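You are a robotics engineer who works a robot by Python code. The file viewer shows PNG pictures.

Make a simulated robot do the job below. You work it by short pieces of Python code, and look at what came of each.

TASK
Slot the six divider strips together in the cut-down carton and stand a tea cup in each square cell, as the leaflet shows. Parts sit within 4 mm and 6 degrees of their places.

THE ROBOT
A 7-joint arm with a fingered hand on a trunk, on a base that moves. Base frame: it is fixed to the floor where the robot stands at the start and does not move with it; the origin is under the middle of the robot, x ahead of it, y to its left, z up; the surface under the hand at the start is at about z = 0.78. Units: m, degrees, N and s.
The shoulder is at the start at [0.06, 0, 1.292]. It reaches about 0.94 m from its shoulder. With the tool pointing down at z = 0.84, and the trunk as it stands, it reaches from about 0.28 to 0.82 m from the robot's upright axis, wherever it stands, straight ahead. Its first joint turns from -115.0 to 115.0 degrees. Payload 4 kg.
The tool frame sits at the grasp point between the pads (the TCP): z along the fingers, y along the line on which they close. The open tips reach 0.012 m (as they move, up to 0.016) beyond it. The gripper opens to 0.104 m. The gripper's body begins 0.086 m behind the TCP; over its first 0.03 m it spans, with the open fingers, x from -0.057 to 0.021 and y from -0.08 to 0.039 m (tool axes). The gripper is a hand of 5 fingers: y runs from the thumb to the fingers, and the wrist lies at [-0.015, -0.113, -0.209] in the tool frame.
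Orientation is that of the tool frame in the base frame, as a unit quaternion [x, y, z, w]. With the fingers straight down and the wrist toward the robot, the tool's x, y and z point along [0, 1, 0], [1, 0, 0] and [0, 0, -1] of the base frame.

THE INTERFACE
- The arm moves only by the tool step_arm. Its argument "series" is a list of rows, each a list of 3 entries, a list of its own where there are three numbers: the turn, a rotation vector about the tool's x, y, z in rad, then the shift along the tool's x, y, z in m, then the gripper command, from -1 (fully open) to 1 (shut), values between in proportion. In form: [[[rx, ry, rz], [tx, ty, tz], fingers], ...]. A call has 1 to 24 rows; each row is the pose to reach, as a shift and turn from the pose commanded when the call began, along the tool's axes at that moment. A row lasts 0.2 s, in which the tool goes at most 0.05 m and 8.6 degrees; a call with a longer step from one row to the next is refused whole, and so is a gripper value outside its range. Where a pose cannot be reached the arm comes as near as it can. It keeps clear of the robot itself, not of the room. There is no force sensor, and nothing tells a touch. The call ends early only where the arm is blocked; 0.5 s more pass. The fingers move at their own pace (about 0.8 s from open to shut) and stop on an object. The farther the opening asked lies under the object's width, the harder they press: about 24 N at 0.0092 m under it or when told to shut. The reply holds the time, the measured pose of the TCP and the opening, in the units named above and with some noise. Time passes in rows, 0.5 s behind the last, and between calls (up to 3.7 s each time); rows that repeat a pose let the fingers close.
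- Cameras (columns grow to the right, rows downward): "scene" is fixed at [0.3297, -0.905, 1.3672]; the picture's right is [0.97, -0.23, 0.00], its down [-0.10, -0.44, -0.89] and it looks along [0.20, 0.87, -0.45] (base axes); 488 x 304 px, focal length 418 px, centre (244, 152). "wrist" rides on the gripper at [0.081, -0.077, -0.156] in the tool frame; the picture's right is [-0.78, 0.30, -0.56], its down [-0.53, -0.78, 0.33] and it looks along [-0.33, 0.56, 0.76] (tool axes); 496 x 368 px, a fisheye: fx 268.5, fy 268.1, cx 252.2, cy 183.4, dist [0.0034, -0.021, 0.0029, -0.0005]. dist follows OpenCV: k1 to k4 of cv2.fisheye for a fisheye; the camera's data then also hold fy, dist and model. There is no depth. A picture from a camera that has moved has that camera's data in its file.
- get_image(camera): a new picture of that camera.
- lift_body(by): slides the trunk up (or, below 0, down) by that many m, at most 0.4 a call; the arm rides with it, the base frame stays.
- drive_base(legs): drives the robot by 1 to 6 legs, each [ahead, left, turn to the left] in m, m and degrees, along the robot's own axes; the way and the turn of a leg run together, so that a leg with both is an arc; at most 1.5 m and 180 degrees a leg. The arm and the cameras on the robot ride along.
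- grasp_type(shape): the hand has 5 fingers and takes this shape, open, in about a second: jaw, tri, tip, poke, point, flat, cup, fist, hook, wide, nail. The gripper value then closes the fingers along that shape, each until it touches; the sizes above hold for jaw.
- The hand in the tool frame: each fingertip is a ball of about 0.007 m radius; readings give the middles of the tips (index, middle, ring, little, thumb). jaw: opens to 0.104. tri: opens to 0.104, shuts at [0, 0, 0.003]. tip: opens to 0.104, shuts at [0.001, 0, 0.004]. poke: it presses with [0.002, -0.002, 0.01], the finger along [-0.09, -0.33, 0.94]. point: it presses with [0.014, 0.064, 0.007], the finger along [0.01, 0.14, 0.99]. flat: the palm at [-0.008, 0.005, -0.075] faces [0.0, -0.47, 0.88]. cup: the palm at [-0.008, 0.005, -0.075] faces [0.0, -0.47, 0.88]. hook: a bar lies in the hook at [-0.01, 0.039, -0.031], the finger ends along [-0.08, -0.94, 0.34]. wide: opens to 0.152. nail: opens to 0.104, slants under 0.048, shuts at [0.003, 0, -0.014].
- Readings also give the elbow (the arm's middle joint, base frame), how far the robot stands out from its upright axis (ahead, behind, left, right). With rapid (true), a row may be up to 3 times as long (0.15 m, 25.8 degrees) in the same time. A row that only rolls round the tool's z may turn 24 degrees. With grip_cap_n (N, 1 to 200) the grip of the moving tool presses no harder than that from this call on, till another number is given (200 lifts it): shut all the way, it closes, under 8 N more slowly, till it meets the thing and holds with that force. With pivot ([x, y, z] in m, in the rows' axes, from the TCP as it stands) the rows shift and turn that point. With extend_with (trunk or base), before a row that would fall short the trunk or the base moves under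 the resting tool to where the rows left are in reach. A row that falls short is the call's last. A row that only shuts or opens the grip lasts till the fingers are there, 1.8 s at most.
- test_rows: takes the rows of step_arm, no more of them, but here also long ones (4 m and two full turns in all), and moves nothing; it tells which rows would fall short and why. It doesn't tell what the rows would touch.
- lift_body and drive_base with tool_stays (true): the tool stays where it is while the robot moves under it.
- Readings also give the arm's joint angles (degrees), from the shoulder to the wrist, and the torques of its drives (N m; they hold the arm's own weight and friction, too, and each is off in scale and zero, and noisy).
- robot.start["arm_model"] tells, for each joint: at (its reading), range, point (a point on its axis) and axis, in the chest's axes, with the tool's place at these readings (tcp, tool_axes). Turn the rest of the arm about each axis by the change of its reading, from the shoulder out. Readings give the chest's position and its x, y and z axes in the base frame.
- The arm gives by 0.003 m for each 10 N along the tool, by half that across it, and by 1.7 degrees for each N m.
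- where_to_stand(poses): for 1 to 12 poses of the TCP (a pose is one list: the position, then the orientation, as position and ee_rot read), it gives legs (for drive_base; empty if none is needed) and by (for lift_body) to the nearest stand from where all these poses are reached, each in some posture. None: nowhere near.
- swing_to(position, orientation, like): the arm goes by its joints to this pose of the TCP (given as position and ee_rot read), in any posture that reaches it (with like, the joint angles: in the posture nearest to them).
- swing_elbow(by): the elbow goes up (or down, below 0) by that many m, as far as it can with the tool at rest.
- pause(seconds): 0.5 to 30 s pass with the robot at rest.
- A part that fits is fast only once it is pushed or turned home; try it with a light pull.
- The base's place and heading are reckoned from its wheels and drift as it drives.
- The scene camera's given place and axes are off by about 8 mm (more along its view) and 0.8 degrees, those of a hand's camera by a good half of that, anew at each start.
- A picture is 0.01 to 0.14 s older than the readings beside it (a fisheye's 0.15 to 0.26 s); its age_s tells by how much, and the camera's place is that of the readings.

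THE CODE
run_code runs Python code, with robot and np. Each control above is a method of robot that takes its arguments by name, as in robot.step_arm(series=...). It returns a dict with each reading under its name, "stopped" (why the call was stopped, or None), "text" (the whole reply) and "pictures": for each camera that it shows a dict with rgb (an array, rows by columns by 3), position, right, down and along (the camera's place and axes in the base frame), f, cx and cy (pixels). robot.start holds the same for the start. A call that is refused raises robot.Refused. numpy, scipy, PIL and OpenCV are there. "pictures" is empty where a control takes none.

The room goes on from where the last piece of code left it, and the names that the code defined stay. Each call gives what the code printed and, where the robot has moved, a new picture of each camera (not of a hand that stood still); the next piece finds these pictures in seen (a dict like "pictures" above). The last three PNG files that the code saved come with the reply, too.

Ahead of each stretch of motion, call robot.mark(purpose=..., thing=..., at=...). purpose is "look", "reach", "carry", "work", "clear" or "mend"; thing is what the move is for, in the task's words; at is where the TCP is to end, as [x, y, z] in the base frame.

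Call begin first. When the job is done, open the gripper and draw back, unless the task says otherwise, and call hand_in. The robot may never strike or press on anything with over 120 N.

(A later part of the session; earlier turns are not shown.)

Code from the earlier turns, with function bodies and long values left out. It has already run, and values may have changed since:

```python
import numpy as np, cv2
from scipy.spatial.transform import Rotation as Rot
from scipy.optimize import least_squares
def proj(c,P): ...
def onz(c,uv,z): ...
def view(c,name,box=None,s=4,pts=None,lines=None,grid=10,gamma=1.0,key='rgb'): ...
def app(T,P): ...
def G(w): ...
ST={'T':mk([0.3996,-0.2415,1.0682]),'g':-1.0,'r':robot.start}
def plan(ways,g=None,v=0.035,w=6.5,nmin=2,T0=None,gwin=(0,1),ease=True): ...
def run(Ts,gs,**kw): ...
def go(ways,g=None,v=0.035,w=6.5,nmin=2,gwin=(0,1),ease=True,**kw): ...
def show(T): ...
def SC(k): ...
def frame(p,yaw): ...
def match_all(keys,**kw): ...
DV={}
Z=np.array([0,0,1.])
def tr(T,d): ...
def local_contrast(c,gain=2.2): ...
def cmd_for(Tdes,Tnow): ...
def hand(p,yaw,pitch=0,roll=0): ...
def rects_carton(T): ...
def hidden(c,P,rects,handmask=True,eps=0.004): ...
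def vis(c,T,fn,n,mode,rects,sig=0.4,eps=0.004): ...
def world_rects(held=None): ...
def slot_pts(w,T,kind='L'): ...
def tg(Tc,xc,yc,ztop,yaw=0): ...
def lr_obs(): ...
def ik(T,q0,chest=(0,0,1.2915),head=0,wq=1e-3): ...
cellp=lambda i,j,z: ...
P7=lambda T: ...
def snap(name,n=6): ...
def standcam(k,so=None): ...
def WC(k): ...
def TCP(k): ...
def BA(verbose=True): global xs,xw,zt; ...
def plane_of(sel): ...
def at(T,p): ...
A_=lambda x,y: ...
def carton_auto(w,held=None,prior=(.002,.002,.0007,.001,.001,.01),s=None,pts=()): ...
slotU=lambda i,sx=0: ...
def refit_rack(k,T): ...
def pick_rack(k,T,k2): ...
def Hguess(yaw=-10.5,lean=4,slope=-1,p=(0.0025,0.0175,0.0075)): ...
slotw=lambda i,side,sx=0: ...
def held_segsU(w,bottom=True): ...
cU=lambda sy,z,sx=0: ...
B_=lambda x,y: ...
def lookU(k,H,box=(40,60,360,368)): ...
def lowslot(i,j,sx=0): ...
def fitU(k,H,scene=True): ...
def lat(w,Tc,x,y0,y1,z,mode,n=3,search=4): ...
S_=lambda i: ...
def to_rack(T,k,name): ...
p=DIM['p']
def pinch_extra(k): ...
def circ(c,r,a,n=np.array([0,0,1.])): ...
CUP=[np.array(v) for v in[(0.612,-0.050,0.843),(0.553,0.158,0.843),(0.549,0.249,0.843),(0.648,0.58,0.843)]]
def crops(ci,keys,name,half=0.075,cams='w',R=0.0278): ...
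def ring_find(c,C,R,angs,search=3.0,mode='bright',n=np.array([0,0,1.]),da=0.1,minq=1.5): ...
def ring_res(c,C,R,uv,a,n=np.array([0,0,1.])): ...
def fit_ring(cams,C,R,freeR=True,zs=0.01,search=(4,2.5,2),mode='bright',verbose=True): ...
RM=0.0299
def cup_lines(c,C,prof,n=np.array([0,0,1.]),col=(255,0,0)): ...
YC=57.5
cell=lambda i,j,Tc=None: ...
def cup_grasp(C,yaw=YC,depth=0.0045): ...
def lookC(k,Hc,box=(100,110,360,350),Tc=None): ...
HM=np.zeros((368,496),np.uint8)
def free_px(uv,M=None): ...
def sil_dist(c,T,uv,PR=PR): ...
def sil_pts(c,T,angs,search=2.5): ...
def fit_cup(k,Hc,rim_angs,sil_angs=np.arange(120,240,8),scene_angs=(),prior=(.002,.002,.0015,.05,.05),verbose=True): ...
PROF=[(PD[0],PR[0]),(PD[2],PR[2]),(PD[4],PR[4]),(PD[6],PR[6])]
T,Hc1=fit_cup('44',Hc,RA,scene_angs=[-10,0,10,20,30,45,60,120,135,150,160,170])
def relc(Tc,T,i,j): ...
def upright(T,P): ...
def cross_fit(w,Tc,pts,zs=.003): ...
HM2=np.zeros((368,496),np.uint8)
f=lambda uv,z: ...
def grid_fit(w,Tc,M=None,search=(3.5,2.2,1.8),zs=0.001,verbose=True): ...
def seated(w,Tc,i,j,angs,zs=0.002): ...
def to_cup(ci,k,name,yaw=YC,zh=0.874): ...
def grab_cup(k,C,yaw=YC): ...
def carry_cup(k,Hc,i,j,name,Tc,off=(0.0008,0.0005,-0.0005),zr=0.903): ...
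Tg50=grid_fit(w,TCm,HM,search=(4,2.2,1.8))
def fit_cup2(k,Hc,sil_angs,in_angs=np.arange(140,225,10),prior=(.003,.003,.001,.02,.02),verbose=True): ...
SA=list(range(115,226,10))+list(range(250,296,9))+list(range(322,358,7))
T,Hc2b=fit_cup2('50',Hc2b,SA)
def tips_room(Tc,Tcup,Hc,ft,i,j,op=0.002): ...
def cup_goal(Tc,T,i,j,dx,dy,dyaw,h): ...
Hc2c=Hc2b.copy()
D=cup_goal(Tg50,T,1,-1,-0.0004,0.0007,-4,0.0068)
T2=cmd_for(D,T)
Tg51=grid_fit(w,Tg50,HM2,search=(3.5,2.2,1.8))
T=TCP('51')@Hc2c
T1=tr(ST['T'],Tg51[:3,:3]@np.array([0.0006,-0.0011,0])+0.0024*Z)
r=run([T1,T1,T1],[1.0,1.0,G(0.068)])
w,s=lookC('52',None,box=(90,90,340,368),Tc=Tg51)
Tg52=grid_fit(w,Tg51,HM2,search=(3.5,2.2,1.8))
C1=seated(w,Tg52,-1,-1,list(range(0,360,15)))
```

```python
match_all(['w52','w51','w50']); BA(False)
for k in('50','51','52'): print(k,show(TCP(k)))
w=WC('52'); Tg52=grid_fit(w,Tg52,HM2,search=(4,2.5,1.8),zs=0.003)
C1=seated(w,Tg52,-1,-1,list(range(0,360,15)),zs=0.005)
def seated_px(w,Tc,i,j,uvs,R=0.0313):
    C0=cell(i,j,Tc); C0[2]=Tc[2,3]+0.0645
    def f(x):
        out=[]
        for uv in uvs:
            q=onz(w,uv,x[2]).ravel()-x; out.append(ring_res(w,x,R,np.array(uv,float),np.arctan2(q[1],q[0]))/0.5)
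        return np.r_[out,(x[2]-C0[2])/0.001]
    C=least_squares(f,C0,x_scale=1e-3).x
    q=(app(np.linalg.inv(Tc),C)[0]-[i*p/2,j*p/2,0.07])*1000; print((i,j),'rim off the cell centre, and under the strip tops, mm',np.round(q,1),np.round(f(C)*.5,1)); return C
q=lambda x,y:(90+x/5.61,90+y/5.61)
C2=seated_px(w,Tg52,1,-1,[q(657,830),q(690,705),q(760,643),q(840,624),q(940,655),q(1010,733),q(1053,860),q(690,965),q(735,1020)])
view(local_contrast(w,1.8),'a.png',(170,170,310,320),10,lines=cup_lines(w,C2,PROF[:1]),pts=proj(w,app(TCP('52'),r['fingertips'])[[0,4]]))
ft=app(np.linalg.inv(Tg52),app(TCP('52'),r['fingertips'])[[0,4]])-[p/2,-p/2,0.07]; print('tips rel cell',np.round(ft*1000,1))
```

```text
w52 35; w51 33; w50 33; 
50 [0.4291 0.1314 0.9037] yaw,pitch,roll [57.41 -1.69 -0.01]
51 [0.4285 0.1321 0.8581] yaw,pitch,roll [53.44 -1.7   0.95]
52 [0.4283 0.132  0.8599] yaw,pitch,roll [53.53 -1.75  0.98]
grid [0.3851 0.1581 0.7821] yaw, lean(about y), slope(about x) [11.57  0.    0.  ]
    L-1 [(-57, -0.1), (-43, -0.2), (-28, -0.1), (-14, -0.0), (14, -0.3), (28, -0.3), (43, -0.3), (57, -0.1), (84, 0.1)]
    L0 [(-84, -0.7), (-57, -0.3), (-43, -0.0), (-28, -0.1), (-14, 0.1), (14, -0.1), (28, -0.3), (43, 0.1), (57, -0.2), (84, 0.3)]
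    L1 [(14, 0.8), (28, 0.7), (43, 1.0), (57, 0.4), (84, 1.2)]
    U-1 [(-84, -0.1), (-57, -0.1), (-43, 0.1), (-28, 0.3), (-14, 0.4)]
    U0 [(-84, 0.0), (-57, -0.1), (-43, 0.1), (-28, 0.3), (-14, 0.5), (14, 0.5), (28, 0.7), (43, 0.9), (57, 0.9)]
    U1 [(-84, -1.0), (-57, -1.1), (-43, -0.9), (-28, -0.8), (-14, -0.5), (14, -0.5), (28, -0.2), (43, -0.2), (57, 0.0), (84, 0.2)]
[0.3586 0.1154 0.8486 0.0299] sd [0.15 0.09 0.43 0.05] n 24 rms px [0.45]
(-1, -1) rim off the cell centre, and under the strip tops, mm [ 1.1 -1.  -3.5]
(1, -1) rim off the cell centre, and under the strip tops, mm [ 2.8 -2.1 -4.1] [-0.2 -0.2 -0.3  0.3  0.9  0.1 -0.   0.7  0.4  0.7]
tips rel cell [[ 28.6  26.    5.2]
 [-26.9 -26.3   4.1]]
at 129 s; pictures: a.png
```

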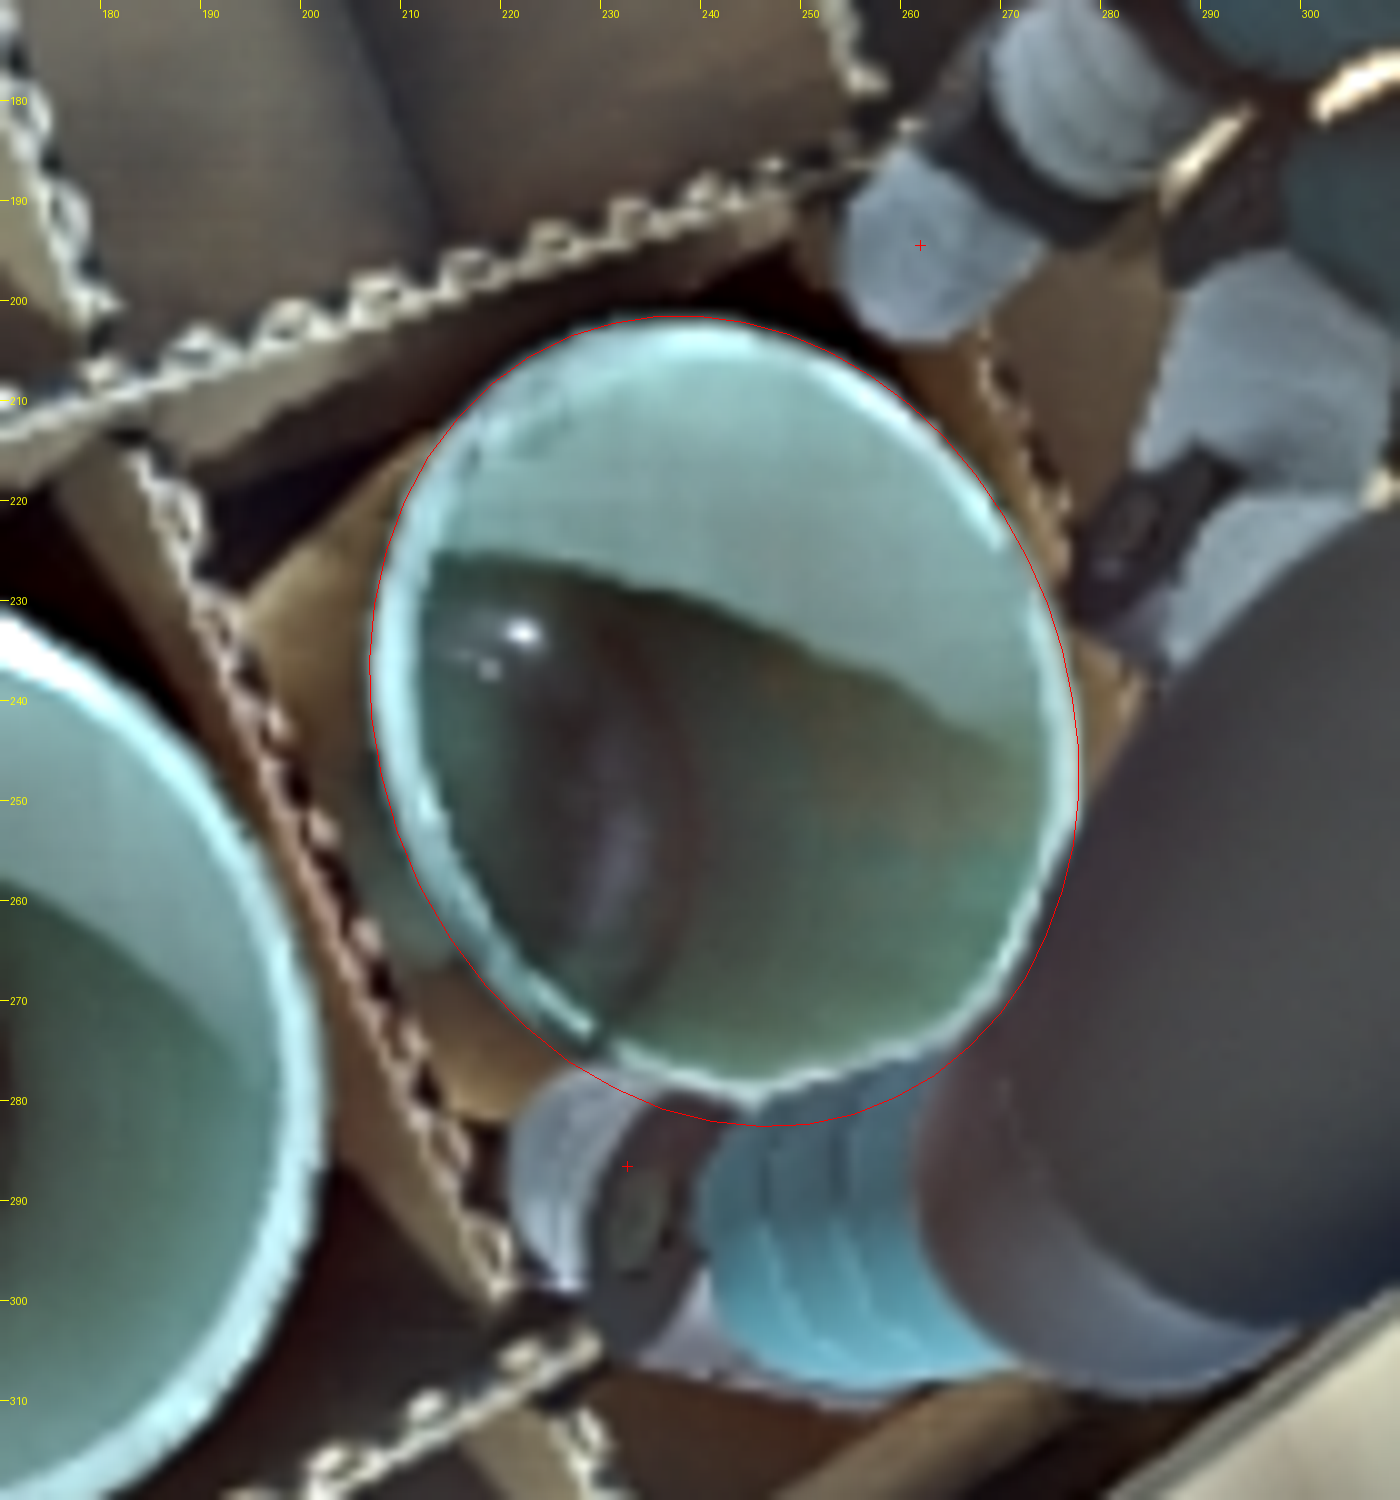

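```python
def to_cup(ci,k,name,yaw=YC,zh=0.872,ease=0.060):
    T0=ST['T'].copy(); Th=hand([CUP[ci][0],CUP[ci][1],zh],yaw); d=Th[:3,3]-T0[:3,3]; d[2]=0
    robot.mark(purpose='reach',thing=name,at=[float(CUP[ci][0]),float(CUP[ci][1]),0.841])
    ways=[tr(T0,0.016*Z),hand(T0[:3,3]+0.18*d+0.034*Z,yaw),hand(T0[:3,3]+0.7*d+0.032*Z,yaw),Th]
    Ts,gs=plan(ways,v=0.03); n=len(Ts); Ts=[T0]+Ts
    gs=[G(ease)]*4+list(np.linspace(G(ease),G(0.084),n-2)[1:])
    r=run(Ts,gs); print(r['fingertips'])
    w,s=snap(k); match_all(['w'+k]); BA(False); w,s=WC(k),SC(k); print(show(TCP(k)),'|',show(ST['T']))
    C,_=fit_ring([w],CUP[ci],RM,freeR=False,zs=0.001)
    view(local_contrast(w,1.5),'a.png',(0,60,340,368),4.5,lines=cup_lines(w,C,PROF)); view(local_contrast(s,1.5),'b.png',(120,90,270,205),10)
    return C
Cn=to_cup(2,'53','third tea cup')
```

```text
t 131.5 pos [0.5525, 0.2471, 0.8702] err(base mm) [ 1.5 -2.  -1.8] rot err(tool deg) [-0.01  0.36  0.02] gap 0.0849 stopped None
   q [-21.5, 92.4, 48.9, 55.6, 92.7, -20.3, -149.4] tau [-1.48, -22.65, 5.95, -2.33, 0.16, 0.76, 0.06] elbow [0.4052, -0.1307, 1.2774] chest z 1.296
[[-0.0011, 0.0493, 0.0034], [-0.0083, -0.0042, -0.0476], [-0.0247, -0.0076, -0.0547], [-0.0359, -0.0079, -0.0627], [-0.0002, -0.0495, 0.0026]]
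w53 13; 
[0.5524 0.2491 0.8704] yaw,pitch,roll [57.46  0.    0.54] | [0.551  0.2491 0.872 ] yaw,pitch,roll [57.5  0.   0. ]
[0.552  0.2495 0.8405 0.0299] sd [0.32 0.12 0.52 0.05] n 24 rms px [0.33]
at 132 s; pictures: scene, wrist, a.png, b.png
```

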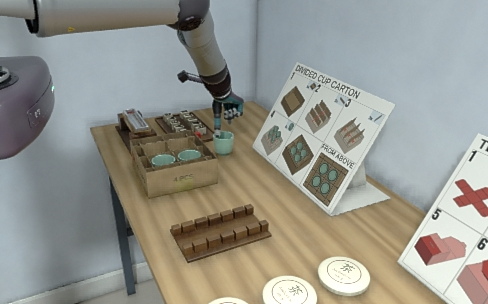

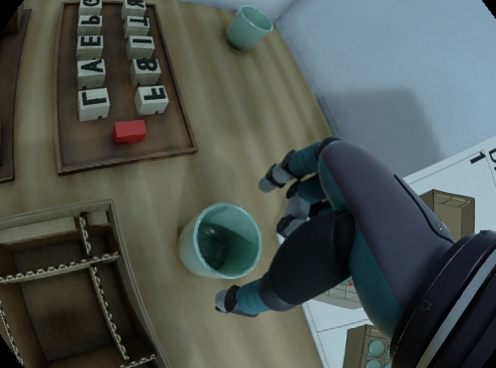

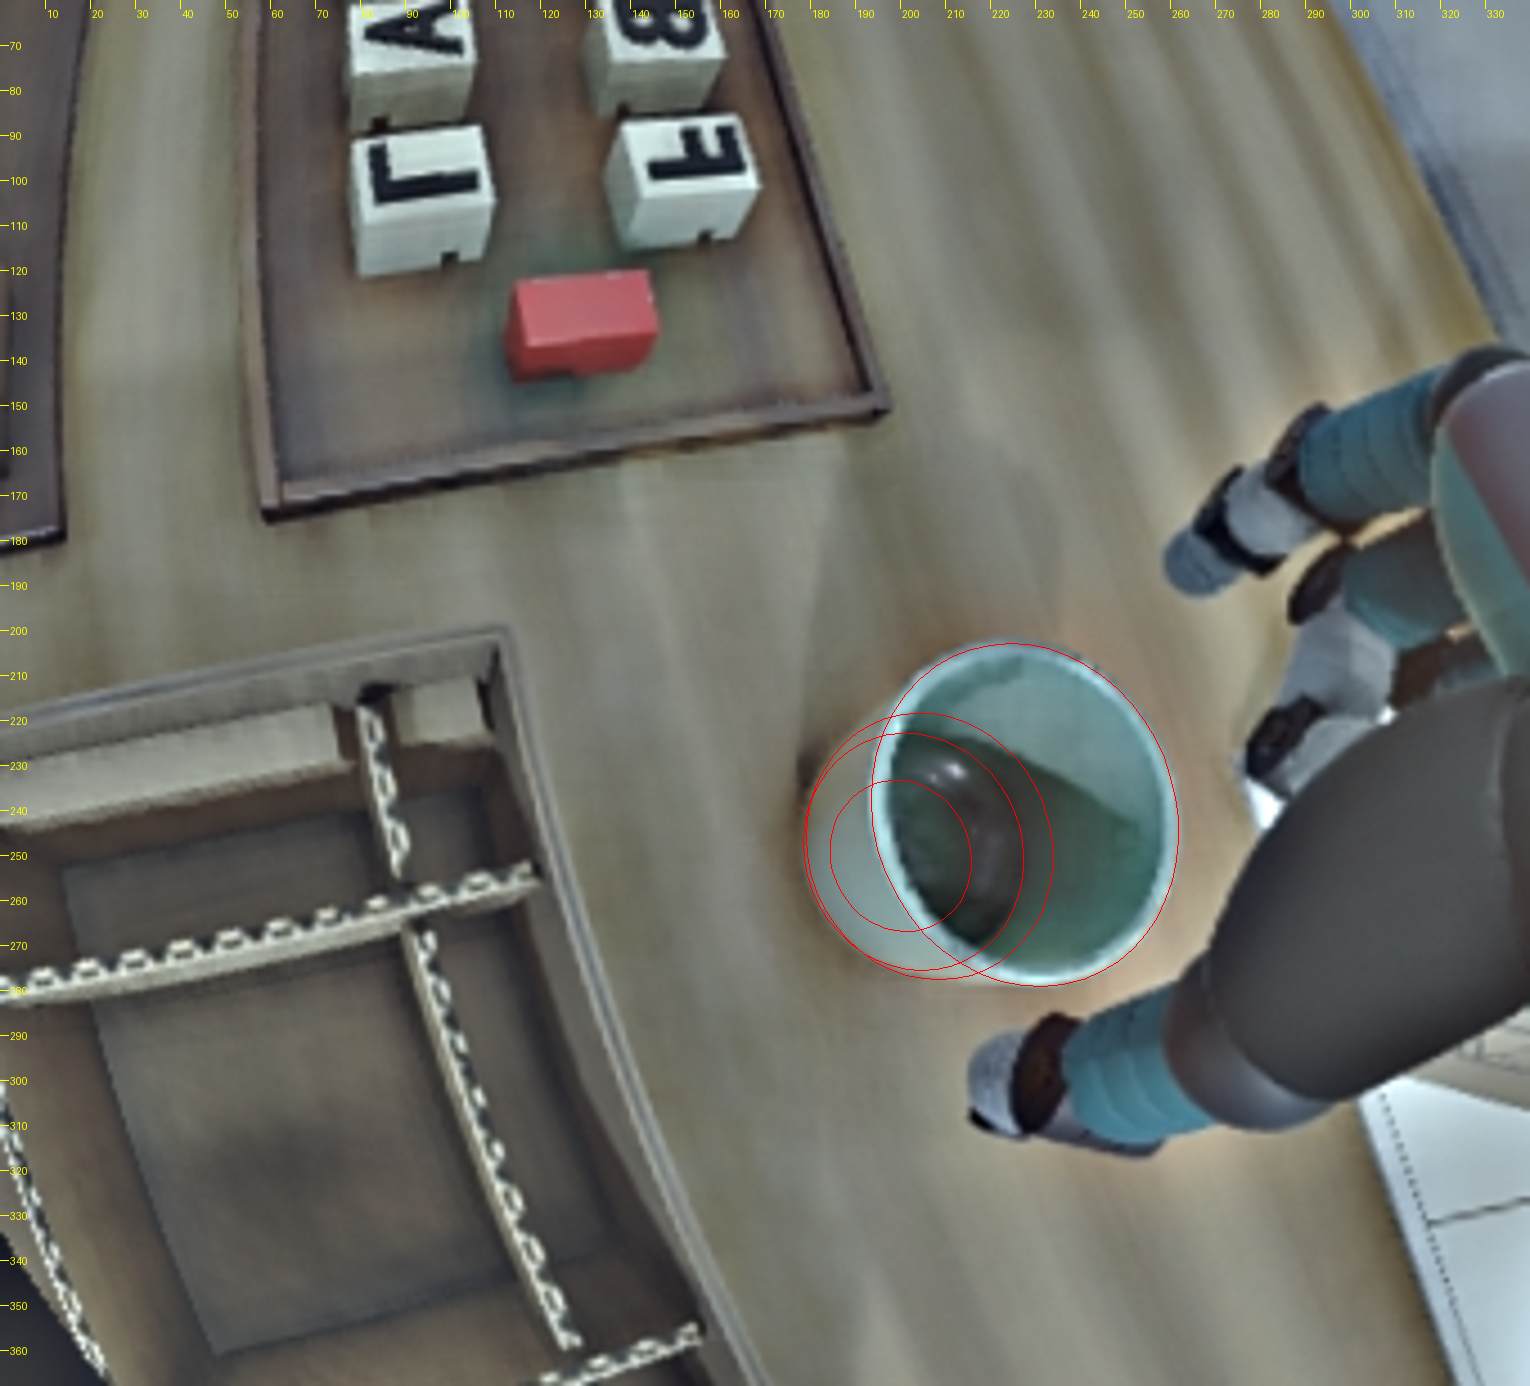

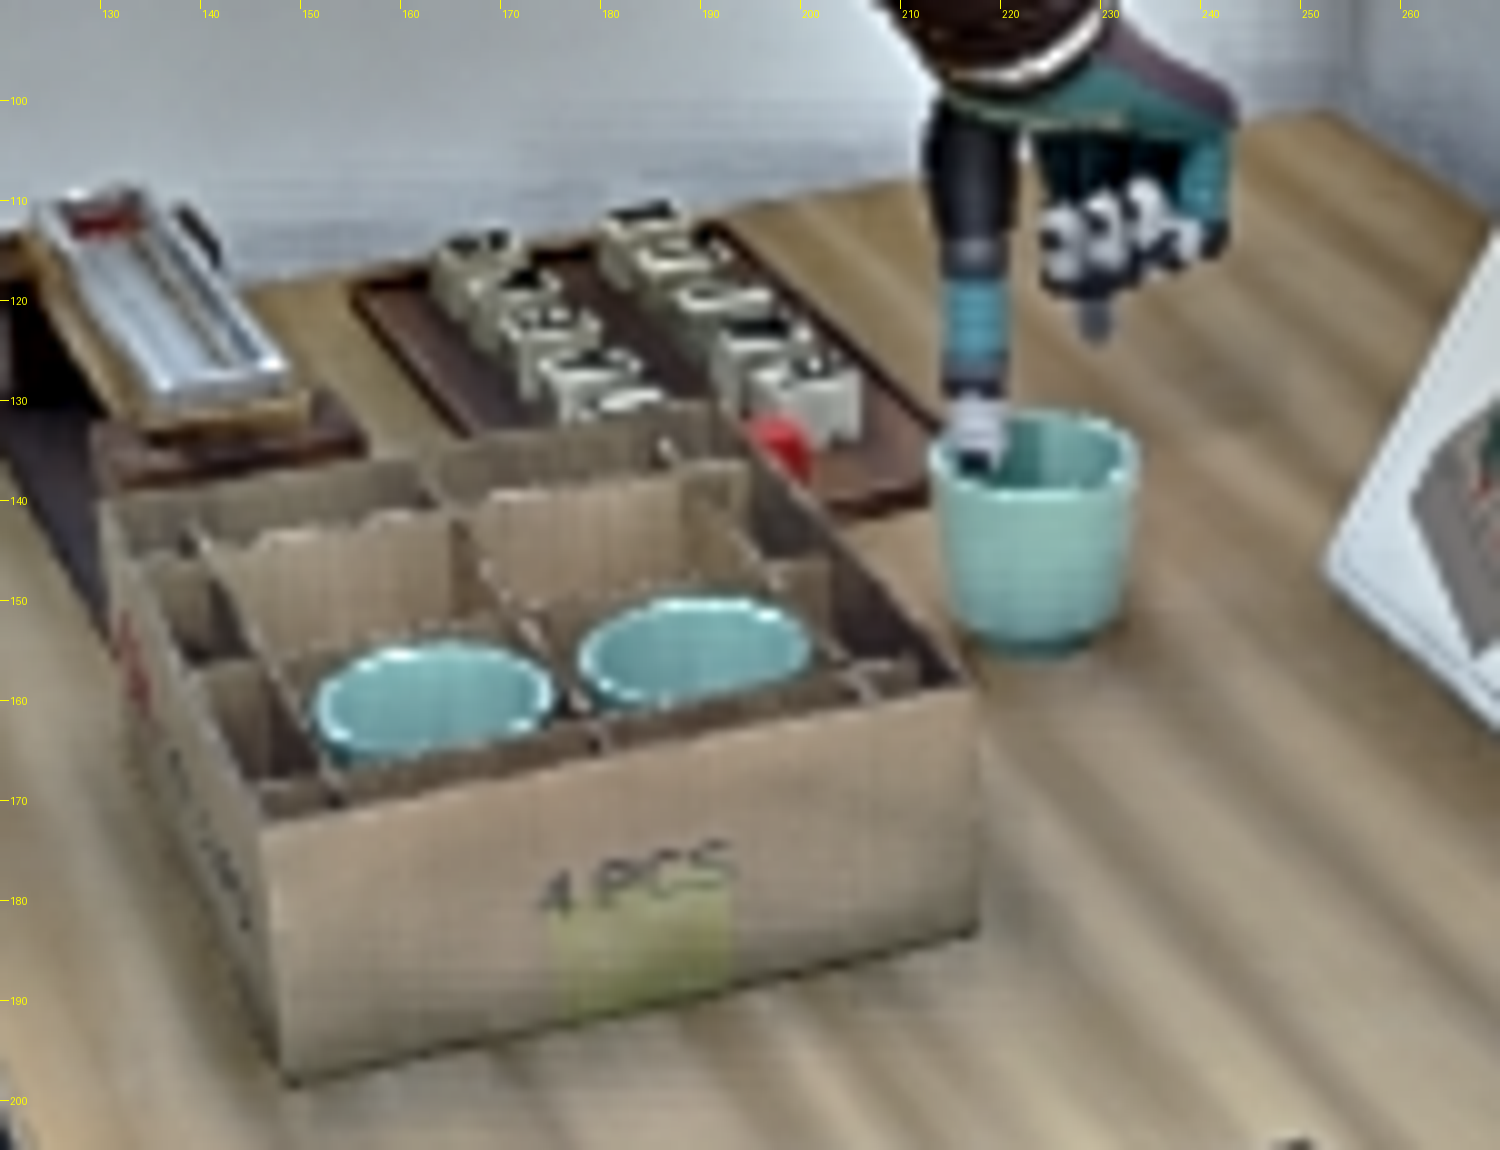

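```python
Tg=hand([Cn[0],Cn[1],Cn[2]-0.0002],YC,-0.8); Tg[:3,3]-=0.0*Tg[:3,0]-0.0006*Tg[:3,1]
Tcm=tr(Tg,-np.array([0.0015,0.0002,-0.0006]))
r=go([Tcm],g=G(0.074),v=0.013,gwin=(0,0.8)); print(r['fingertips'])
w,s=snap('54'); match_all(['w54']); BA(False); w,s=WC('54'),SC('54'); print(show(TCP('54')),'|',show(ST['T']))
print('cup in tool',np.round(app(np.linalg.inv(TCP('54')),Cn)*1000,1))
T,Hc3=fit_cup2('54',np.linalg.inv(TCP('54'))@frame(Cn,0),list(range(115,226,10))+list(range(250,311,9)),prior=(.003,.003,.001,.002,.002))
view(local_contrast(w,1.8),'a.png',(170,160,320,320),9,lines=cup_lines(w,T[:3,3],PROF,T[:3,2]),pts=proj(w,app(TCP('54'),r['fingertips'])[[0,4]]))
```

```text
t 133.0 pos [0.5527, 0.2482, 0.8419] err(base mm) [ 1.8 -1.6  1. ] rot err(tool deg) [0.11 0.08 0.02] gap 0.0758 stopped None
   q [-23.0, 95.8, 47.2, 52.5, 90.3, -17.6, -147.4] tau [-0.56, -23.16, 5.62, -1.99, 0.14, 0.73, 0.09] elbow [0.3997, -0.1213, 1.2618] chest z 1.296
[[-0.0004, 0.0438, 0.0031], [-0.0083, -0.0042, -0.0476], [-0.0247, -0.0076, -0.0547], [-0.0367, -0.008, -0.0614], [-0.0001, -0.0449, 0.0034]]
w54 7; 
[0.5523 0.2506 0.8396] yaw,pitch,roll [57.51 -0.56  0.18] | [0.5509 0.2498 0.8409] yaw,pitch,roll [57.5 -0.8 -0. ]
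cup in tool [[-0.4 -1.1 -0.9]]
cup rim centre [0.552  0.2497 0.841 ] tilt deg [0.06 0.02] in tool mm [-0.2 -0.9 -1.5] axis in tool deg [0.14 0.6 ] sd [0.32 0.18 0.64] [0.11 0.12]
  res [-0.1 -0.2 -0.2 -0.1  0.1  0.1 -0.2 -0.2 -0.1] [-0.1  0.2  0.3  0.2  0.1  0.1 -0.4 -0.2  0.4  0.2  0.1  0.2 -1.2  0.3  0.4  0.2 -0.1  0.1 -0.4]
at 133 s; pictures: scene, wrist, a.png
```

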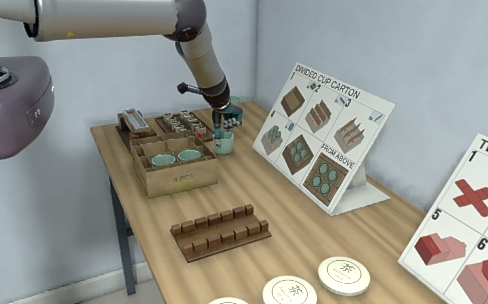

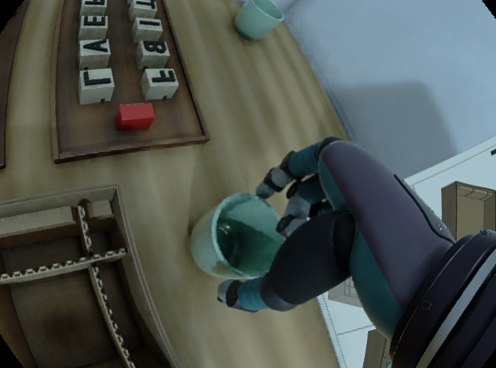

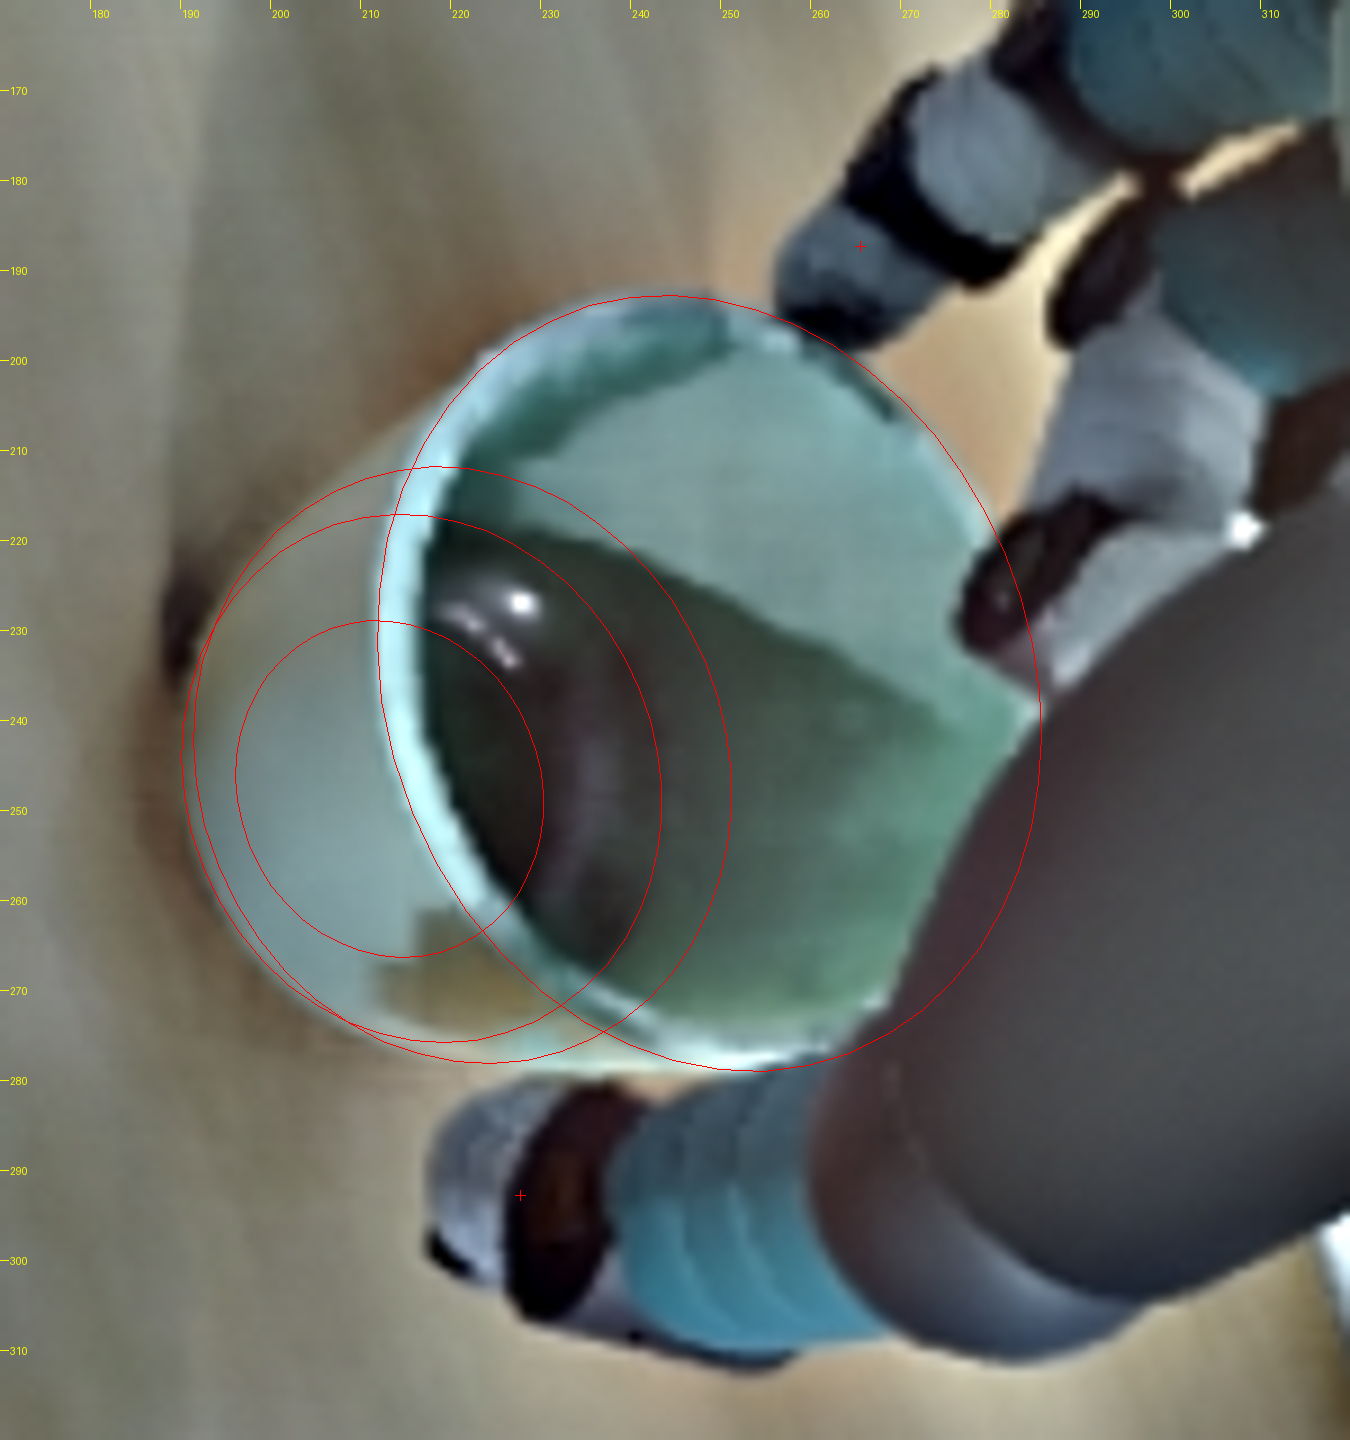

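```python
r=run([ST['T'].copy()],[1.0],grip_cap_n=10); print(r['fingertips'])
w,s=snap('55'); DV['55']=DV.get('54',np.zeros(6)).copy(); w=WC('55')
T,Hc3=fit_cup2('55',Hc3,list(range(115,226,10))+list(range(250,296,9)),prior=(.002,.002,.001,.02,.02))
TCm=frame([0.3851,0.1588,0.781],11.6)
Ts,gs=carry_cup('55',Hc3,-1,1,'third tea cup',TCm)
assert abs(r['fingertips'][0][1]-r['fingertips'][4][1]-0.0715)<0.004
r=run(Ts,gs); print(r['fingertips'])
w,s=lookC('56',Hc3,box=(120,110,378,368),Tc=TCm)
Tg56=grid_fit(w,TCm,HM,search=(4,2.2,1.8))
T,Hc3b=fit_cup2('56',Hc3,list(range(150,216,8))+list(range(250,296,9))+list(range(322,358,7)),prior=(.002,.002,.001,.02,.02)); relc(Tg56,T,-1,1)
```

```text
t 134.4 pos [0.5527, 0.248, 0.8418] err(base mm) [ 1.8 -1.8  0.9] rot err(tool deg) [0.22 0.05 0.02] gap 0.056 stopped None
   q [-23.0, 95.8, 47.2, 52.5, 90.2, -17.6, -147.4] tau [-1.06, -22.86, 5.73, -2.39, 0.15, 0.77, 0.08] elbow [0.3997, -0.1213, 1.2618] chest z 1.296
[[0.0005, 0.0323, 0.0044], [-0.0091, -0.0035, -0.0497], [-0.0245, -0.0067, -0.058], [-0.0357, -0.0076, -0.0641], [0.0002, -0.0383, 0.0035]]
cup rim centre [0.5515 0.2489 0.8405] tilt deg [ 0.02 -0.42] in tool mm [-0.  -1.7 -1. ] axis in tool deg [-0.07  0.19] sd [0.4  0.22 0.82] [0.33 0.23]
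  res [-0.1 -0.1 -0.2  0.  -0.1  0.2  0.1  0.2 -0.2] [-0.2  0.1  0.2  0.1 -0.2  0.1 -0.4 -0.   0.3  0.2 -0.3  0.2 -1.2  0.2  0.4  0.7 -1.5 -0.2]
15 [[0.551, 0.25, 0.845], [0.551, 0.25, 0.856], [0.549, 0.249, 0.874], [0.545, 0.248, 0.899], [0.534, 0.245, 0.924], [0.51, 0.238, 0.935], [0.484, 0.23, 0.939], [0.458, 0.222, 0.941], [0.431, 0.214, 0.941], [0.405, 0.206, 0.939], [0.378, 0.198, 0.937], [0.355, 0.191, 0.931], [0.343, 0.187, 0.917], [0.343, 0.187, 0.906], [0.343, 0.187, 0.903]]
t 137.9 pos [0.344, 0.1851, 0.9016] err(base mm) [ 0.8 -2.4 -0.9] rot err(tool deg) [ 0.05 -0.01  0.02] gap 0.056 stopped None
   q [-15.8, 83.6, 51.5, 102.7, 37.2, -42.3, -84.7] tau [-0.61, -16.85, 7.07, 0.32, -0.34, -0.1, 0.1] elbow [0.4161, -0.163, 1.335] chest z 1.2927
[[0.0, 0.033, 0.0039], [-0.0097, -0.0018, -0.0592], [-0.0253, -0.0058, -0.0643], [-0.0368, -0.0048, -0.0716], [0.0002, -0.0383, 0.0035]]
TCP [0.3432 0.1883 0.9023] yaw,pitch,roll [57.36 -0.16 -0.1 ] | cmd [0.3432 0.1875 0.9025] yaw,pitch,roll [57.5  -0.19 -0.07]
rel carton (if unslipped) [[-36.4  36.  122.3]]
grid [0.386  0.1581 0.7813] yaw, lean(about y), slope(about x) [11.04  0.    0.  ]
    L-1 [(-43, -0.4), (-28, -0.3), (-14, 0.2), (14, -0.3), (28, -0.1), (43, -0.1), (57, -0.0), (84, 0.6)]
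    L0 [(-84, 0.1)]
    L1 [(-84, 0.5)]
    U-1 [(-43, -0.1), (-28, -0.1), (-14, 0.2), (14, -0.1), (28, 0.1), (43, 0.4), (57, 0.2), (84, -0.8)]
    U0 [(-84, 0.5)]
    U1 [(-84, -0.2), (-57, -0.4)]
cup rim centre [0.3413 0.1862 0.9043] tilt deg [-0.57  0.19] in tool mm [ 0.4 -2.7 -1.9] axis in tool deg [0.48 0.01] sd [0.31 0.19 0.56] [0.39 0.19]
  res [ 0.3 -0.3 -0.3  0.1 -0.2  0.1  0.5 -0.  -0. ] [ 0.2  0.1 -0.1 -0.2  0.  -0.1  0.2  0.2 -0.2 -0.1  0.1  0.1  0.1  0.2 -0.2  0.1 -0.2  0.1  0.7 -1.1  0.7]
rim off the cell centre mm [-2.9  0.6] z 0.9043 | foot [-2.3  0.3] z 0.8438
at 138 s; pictures: scene, wrist, a.png, b.png, c.png
```

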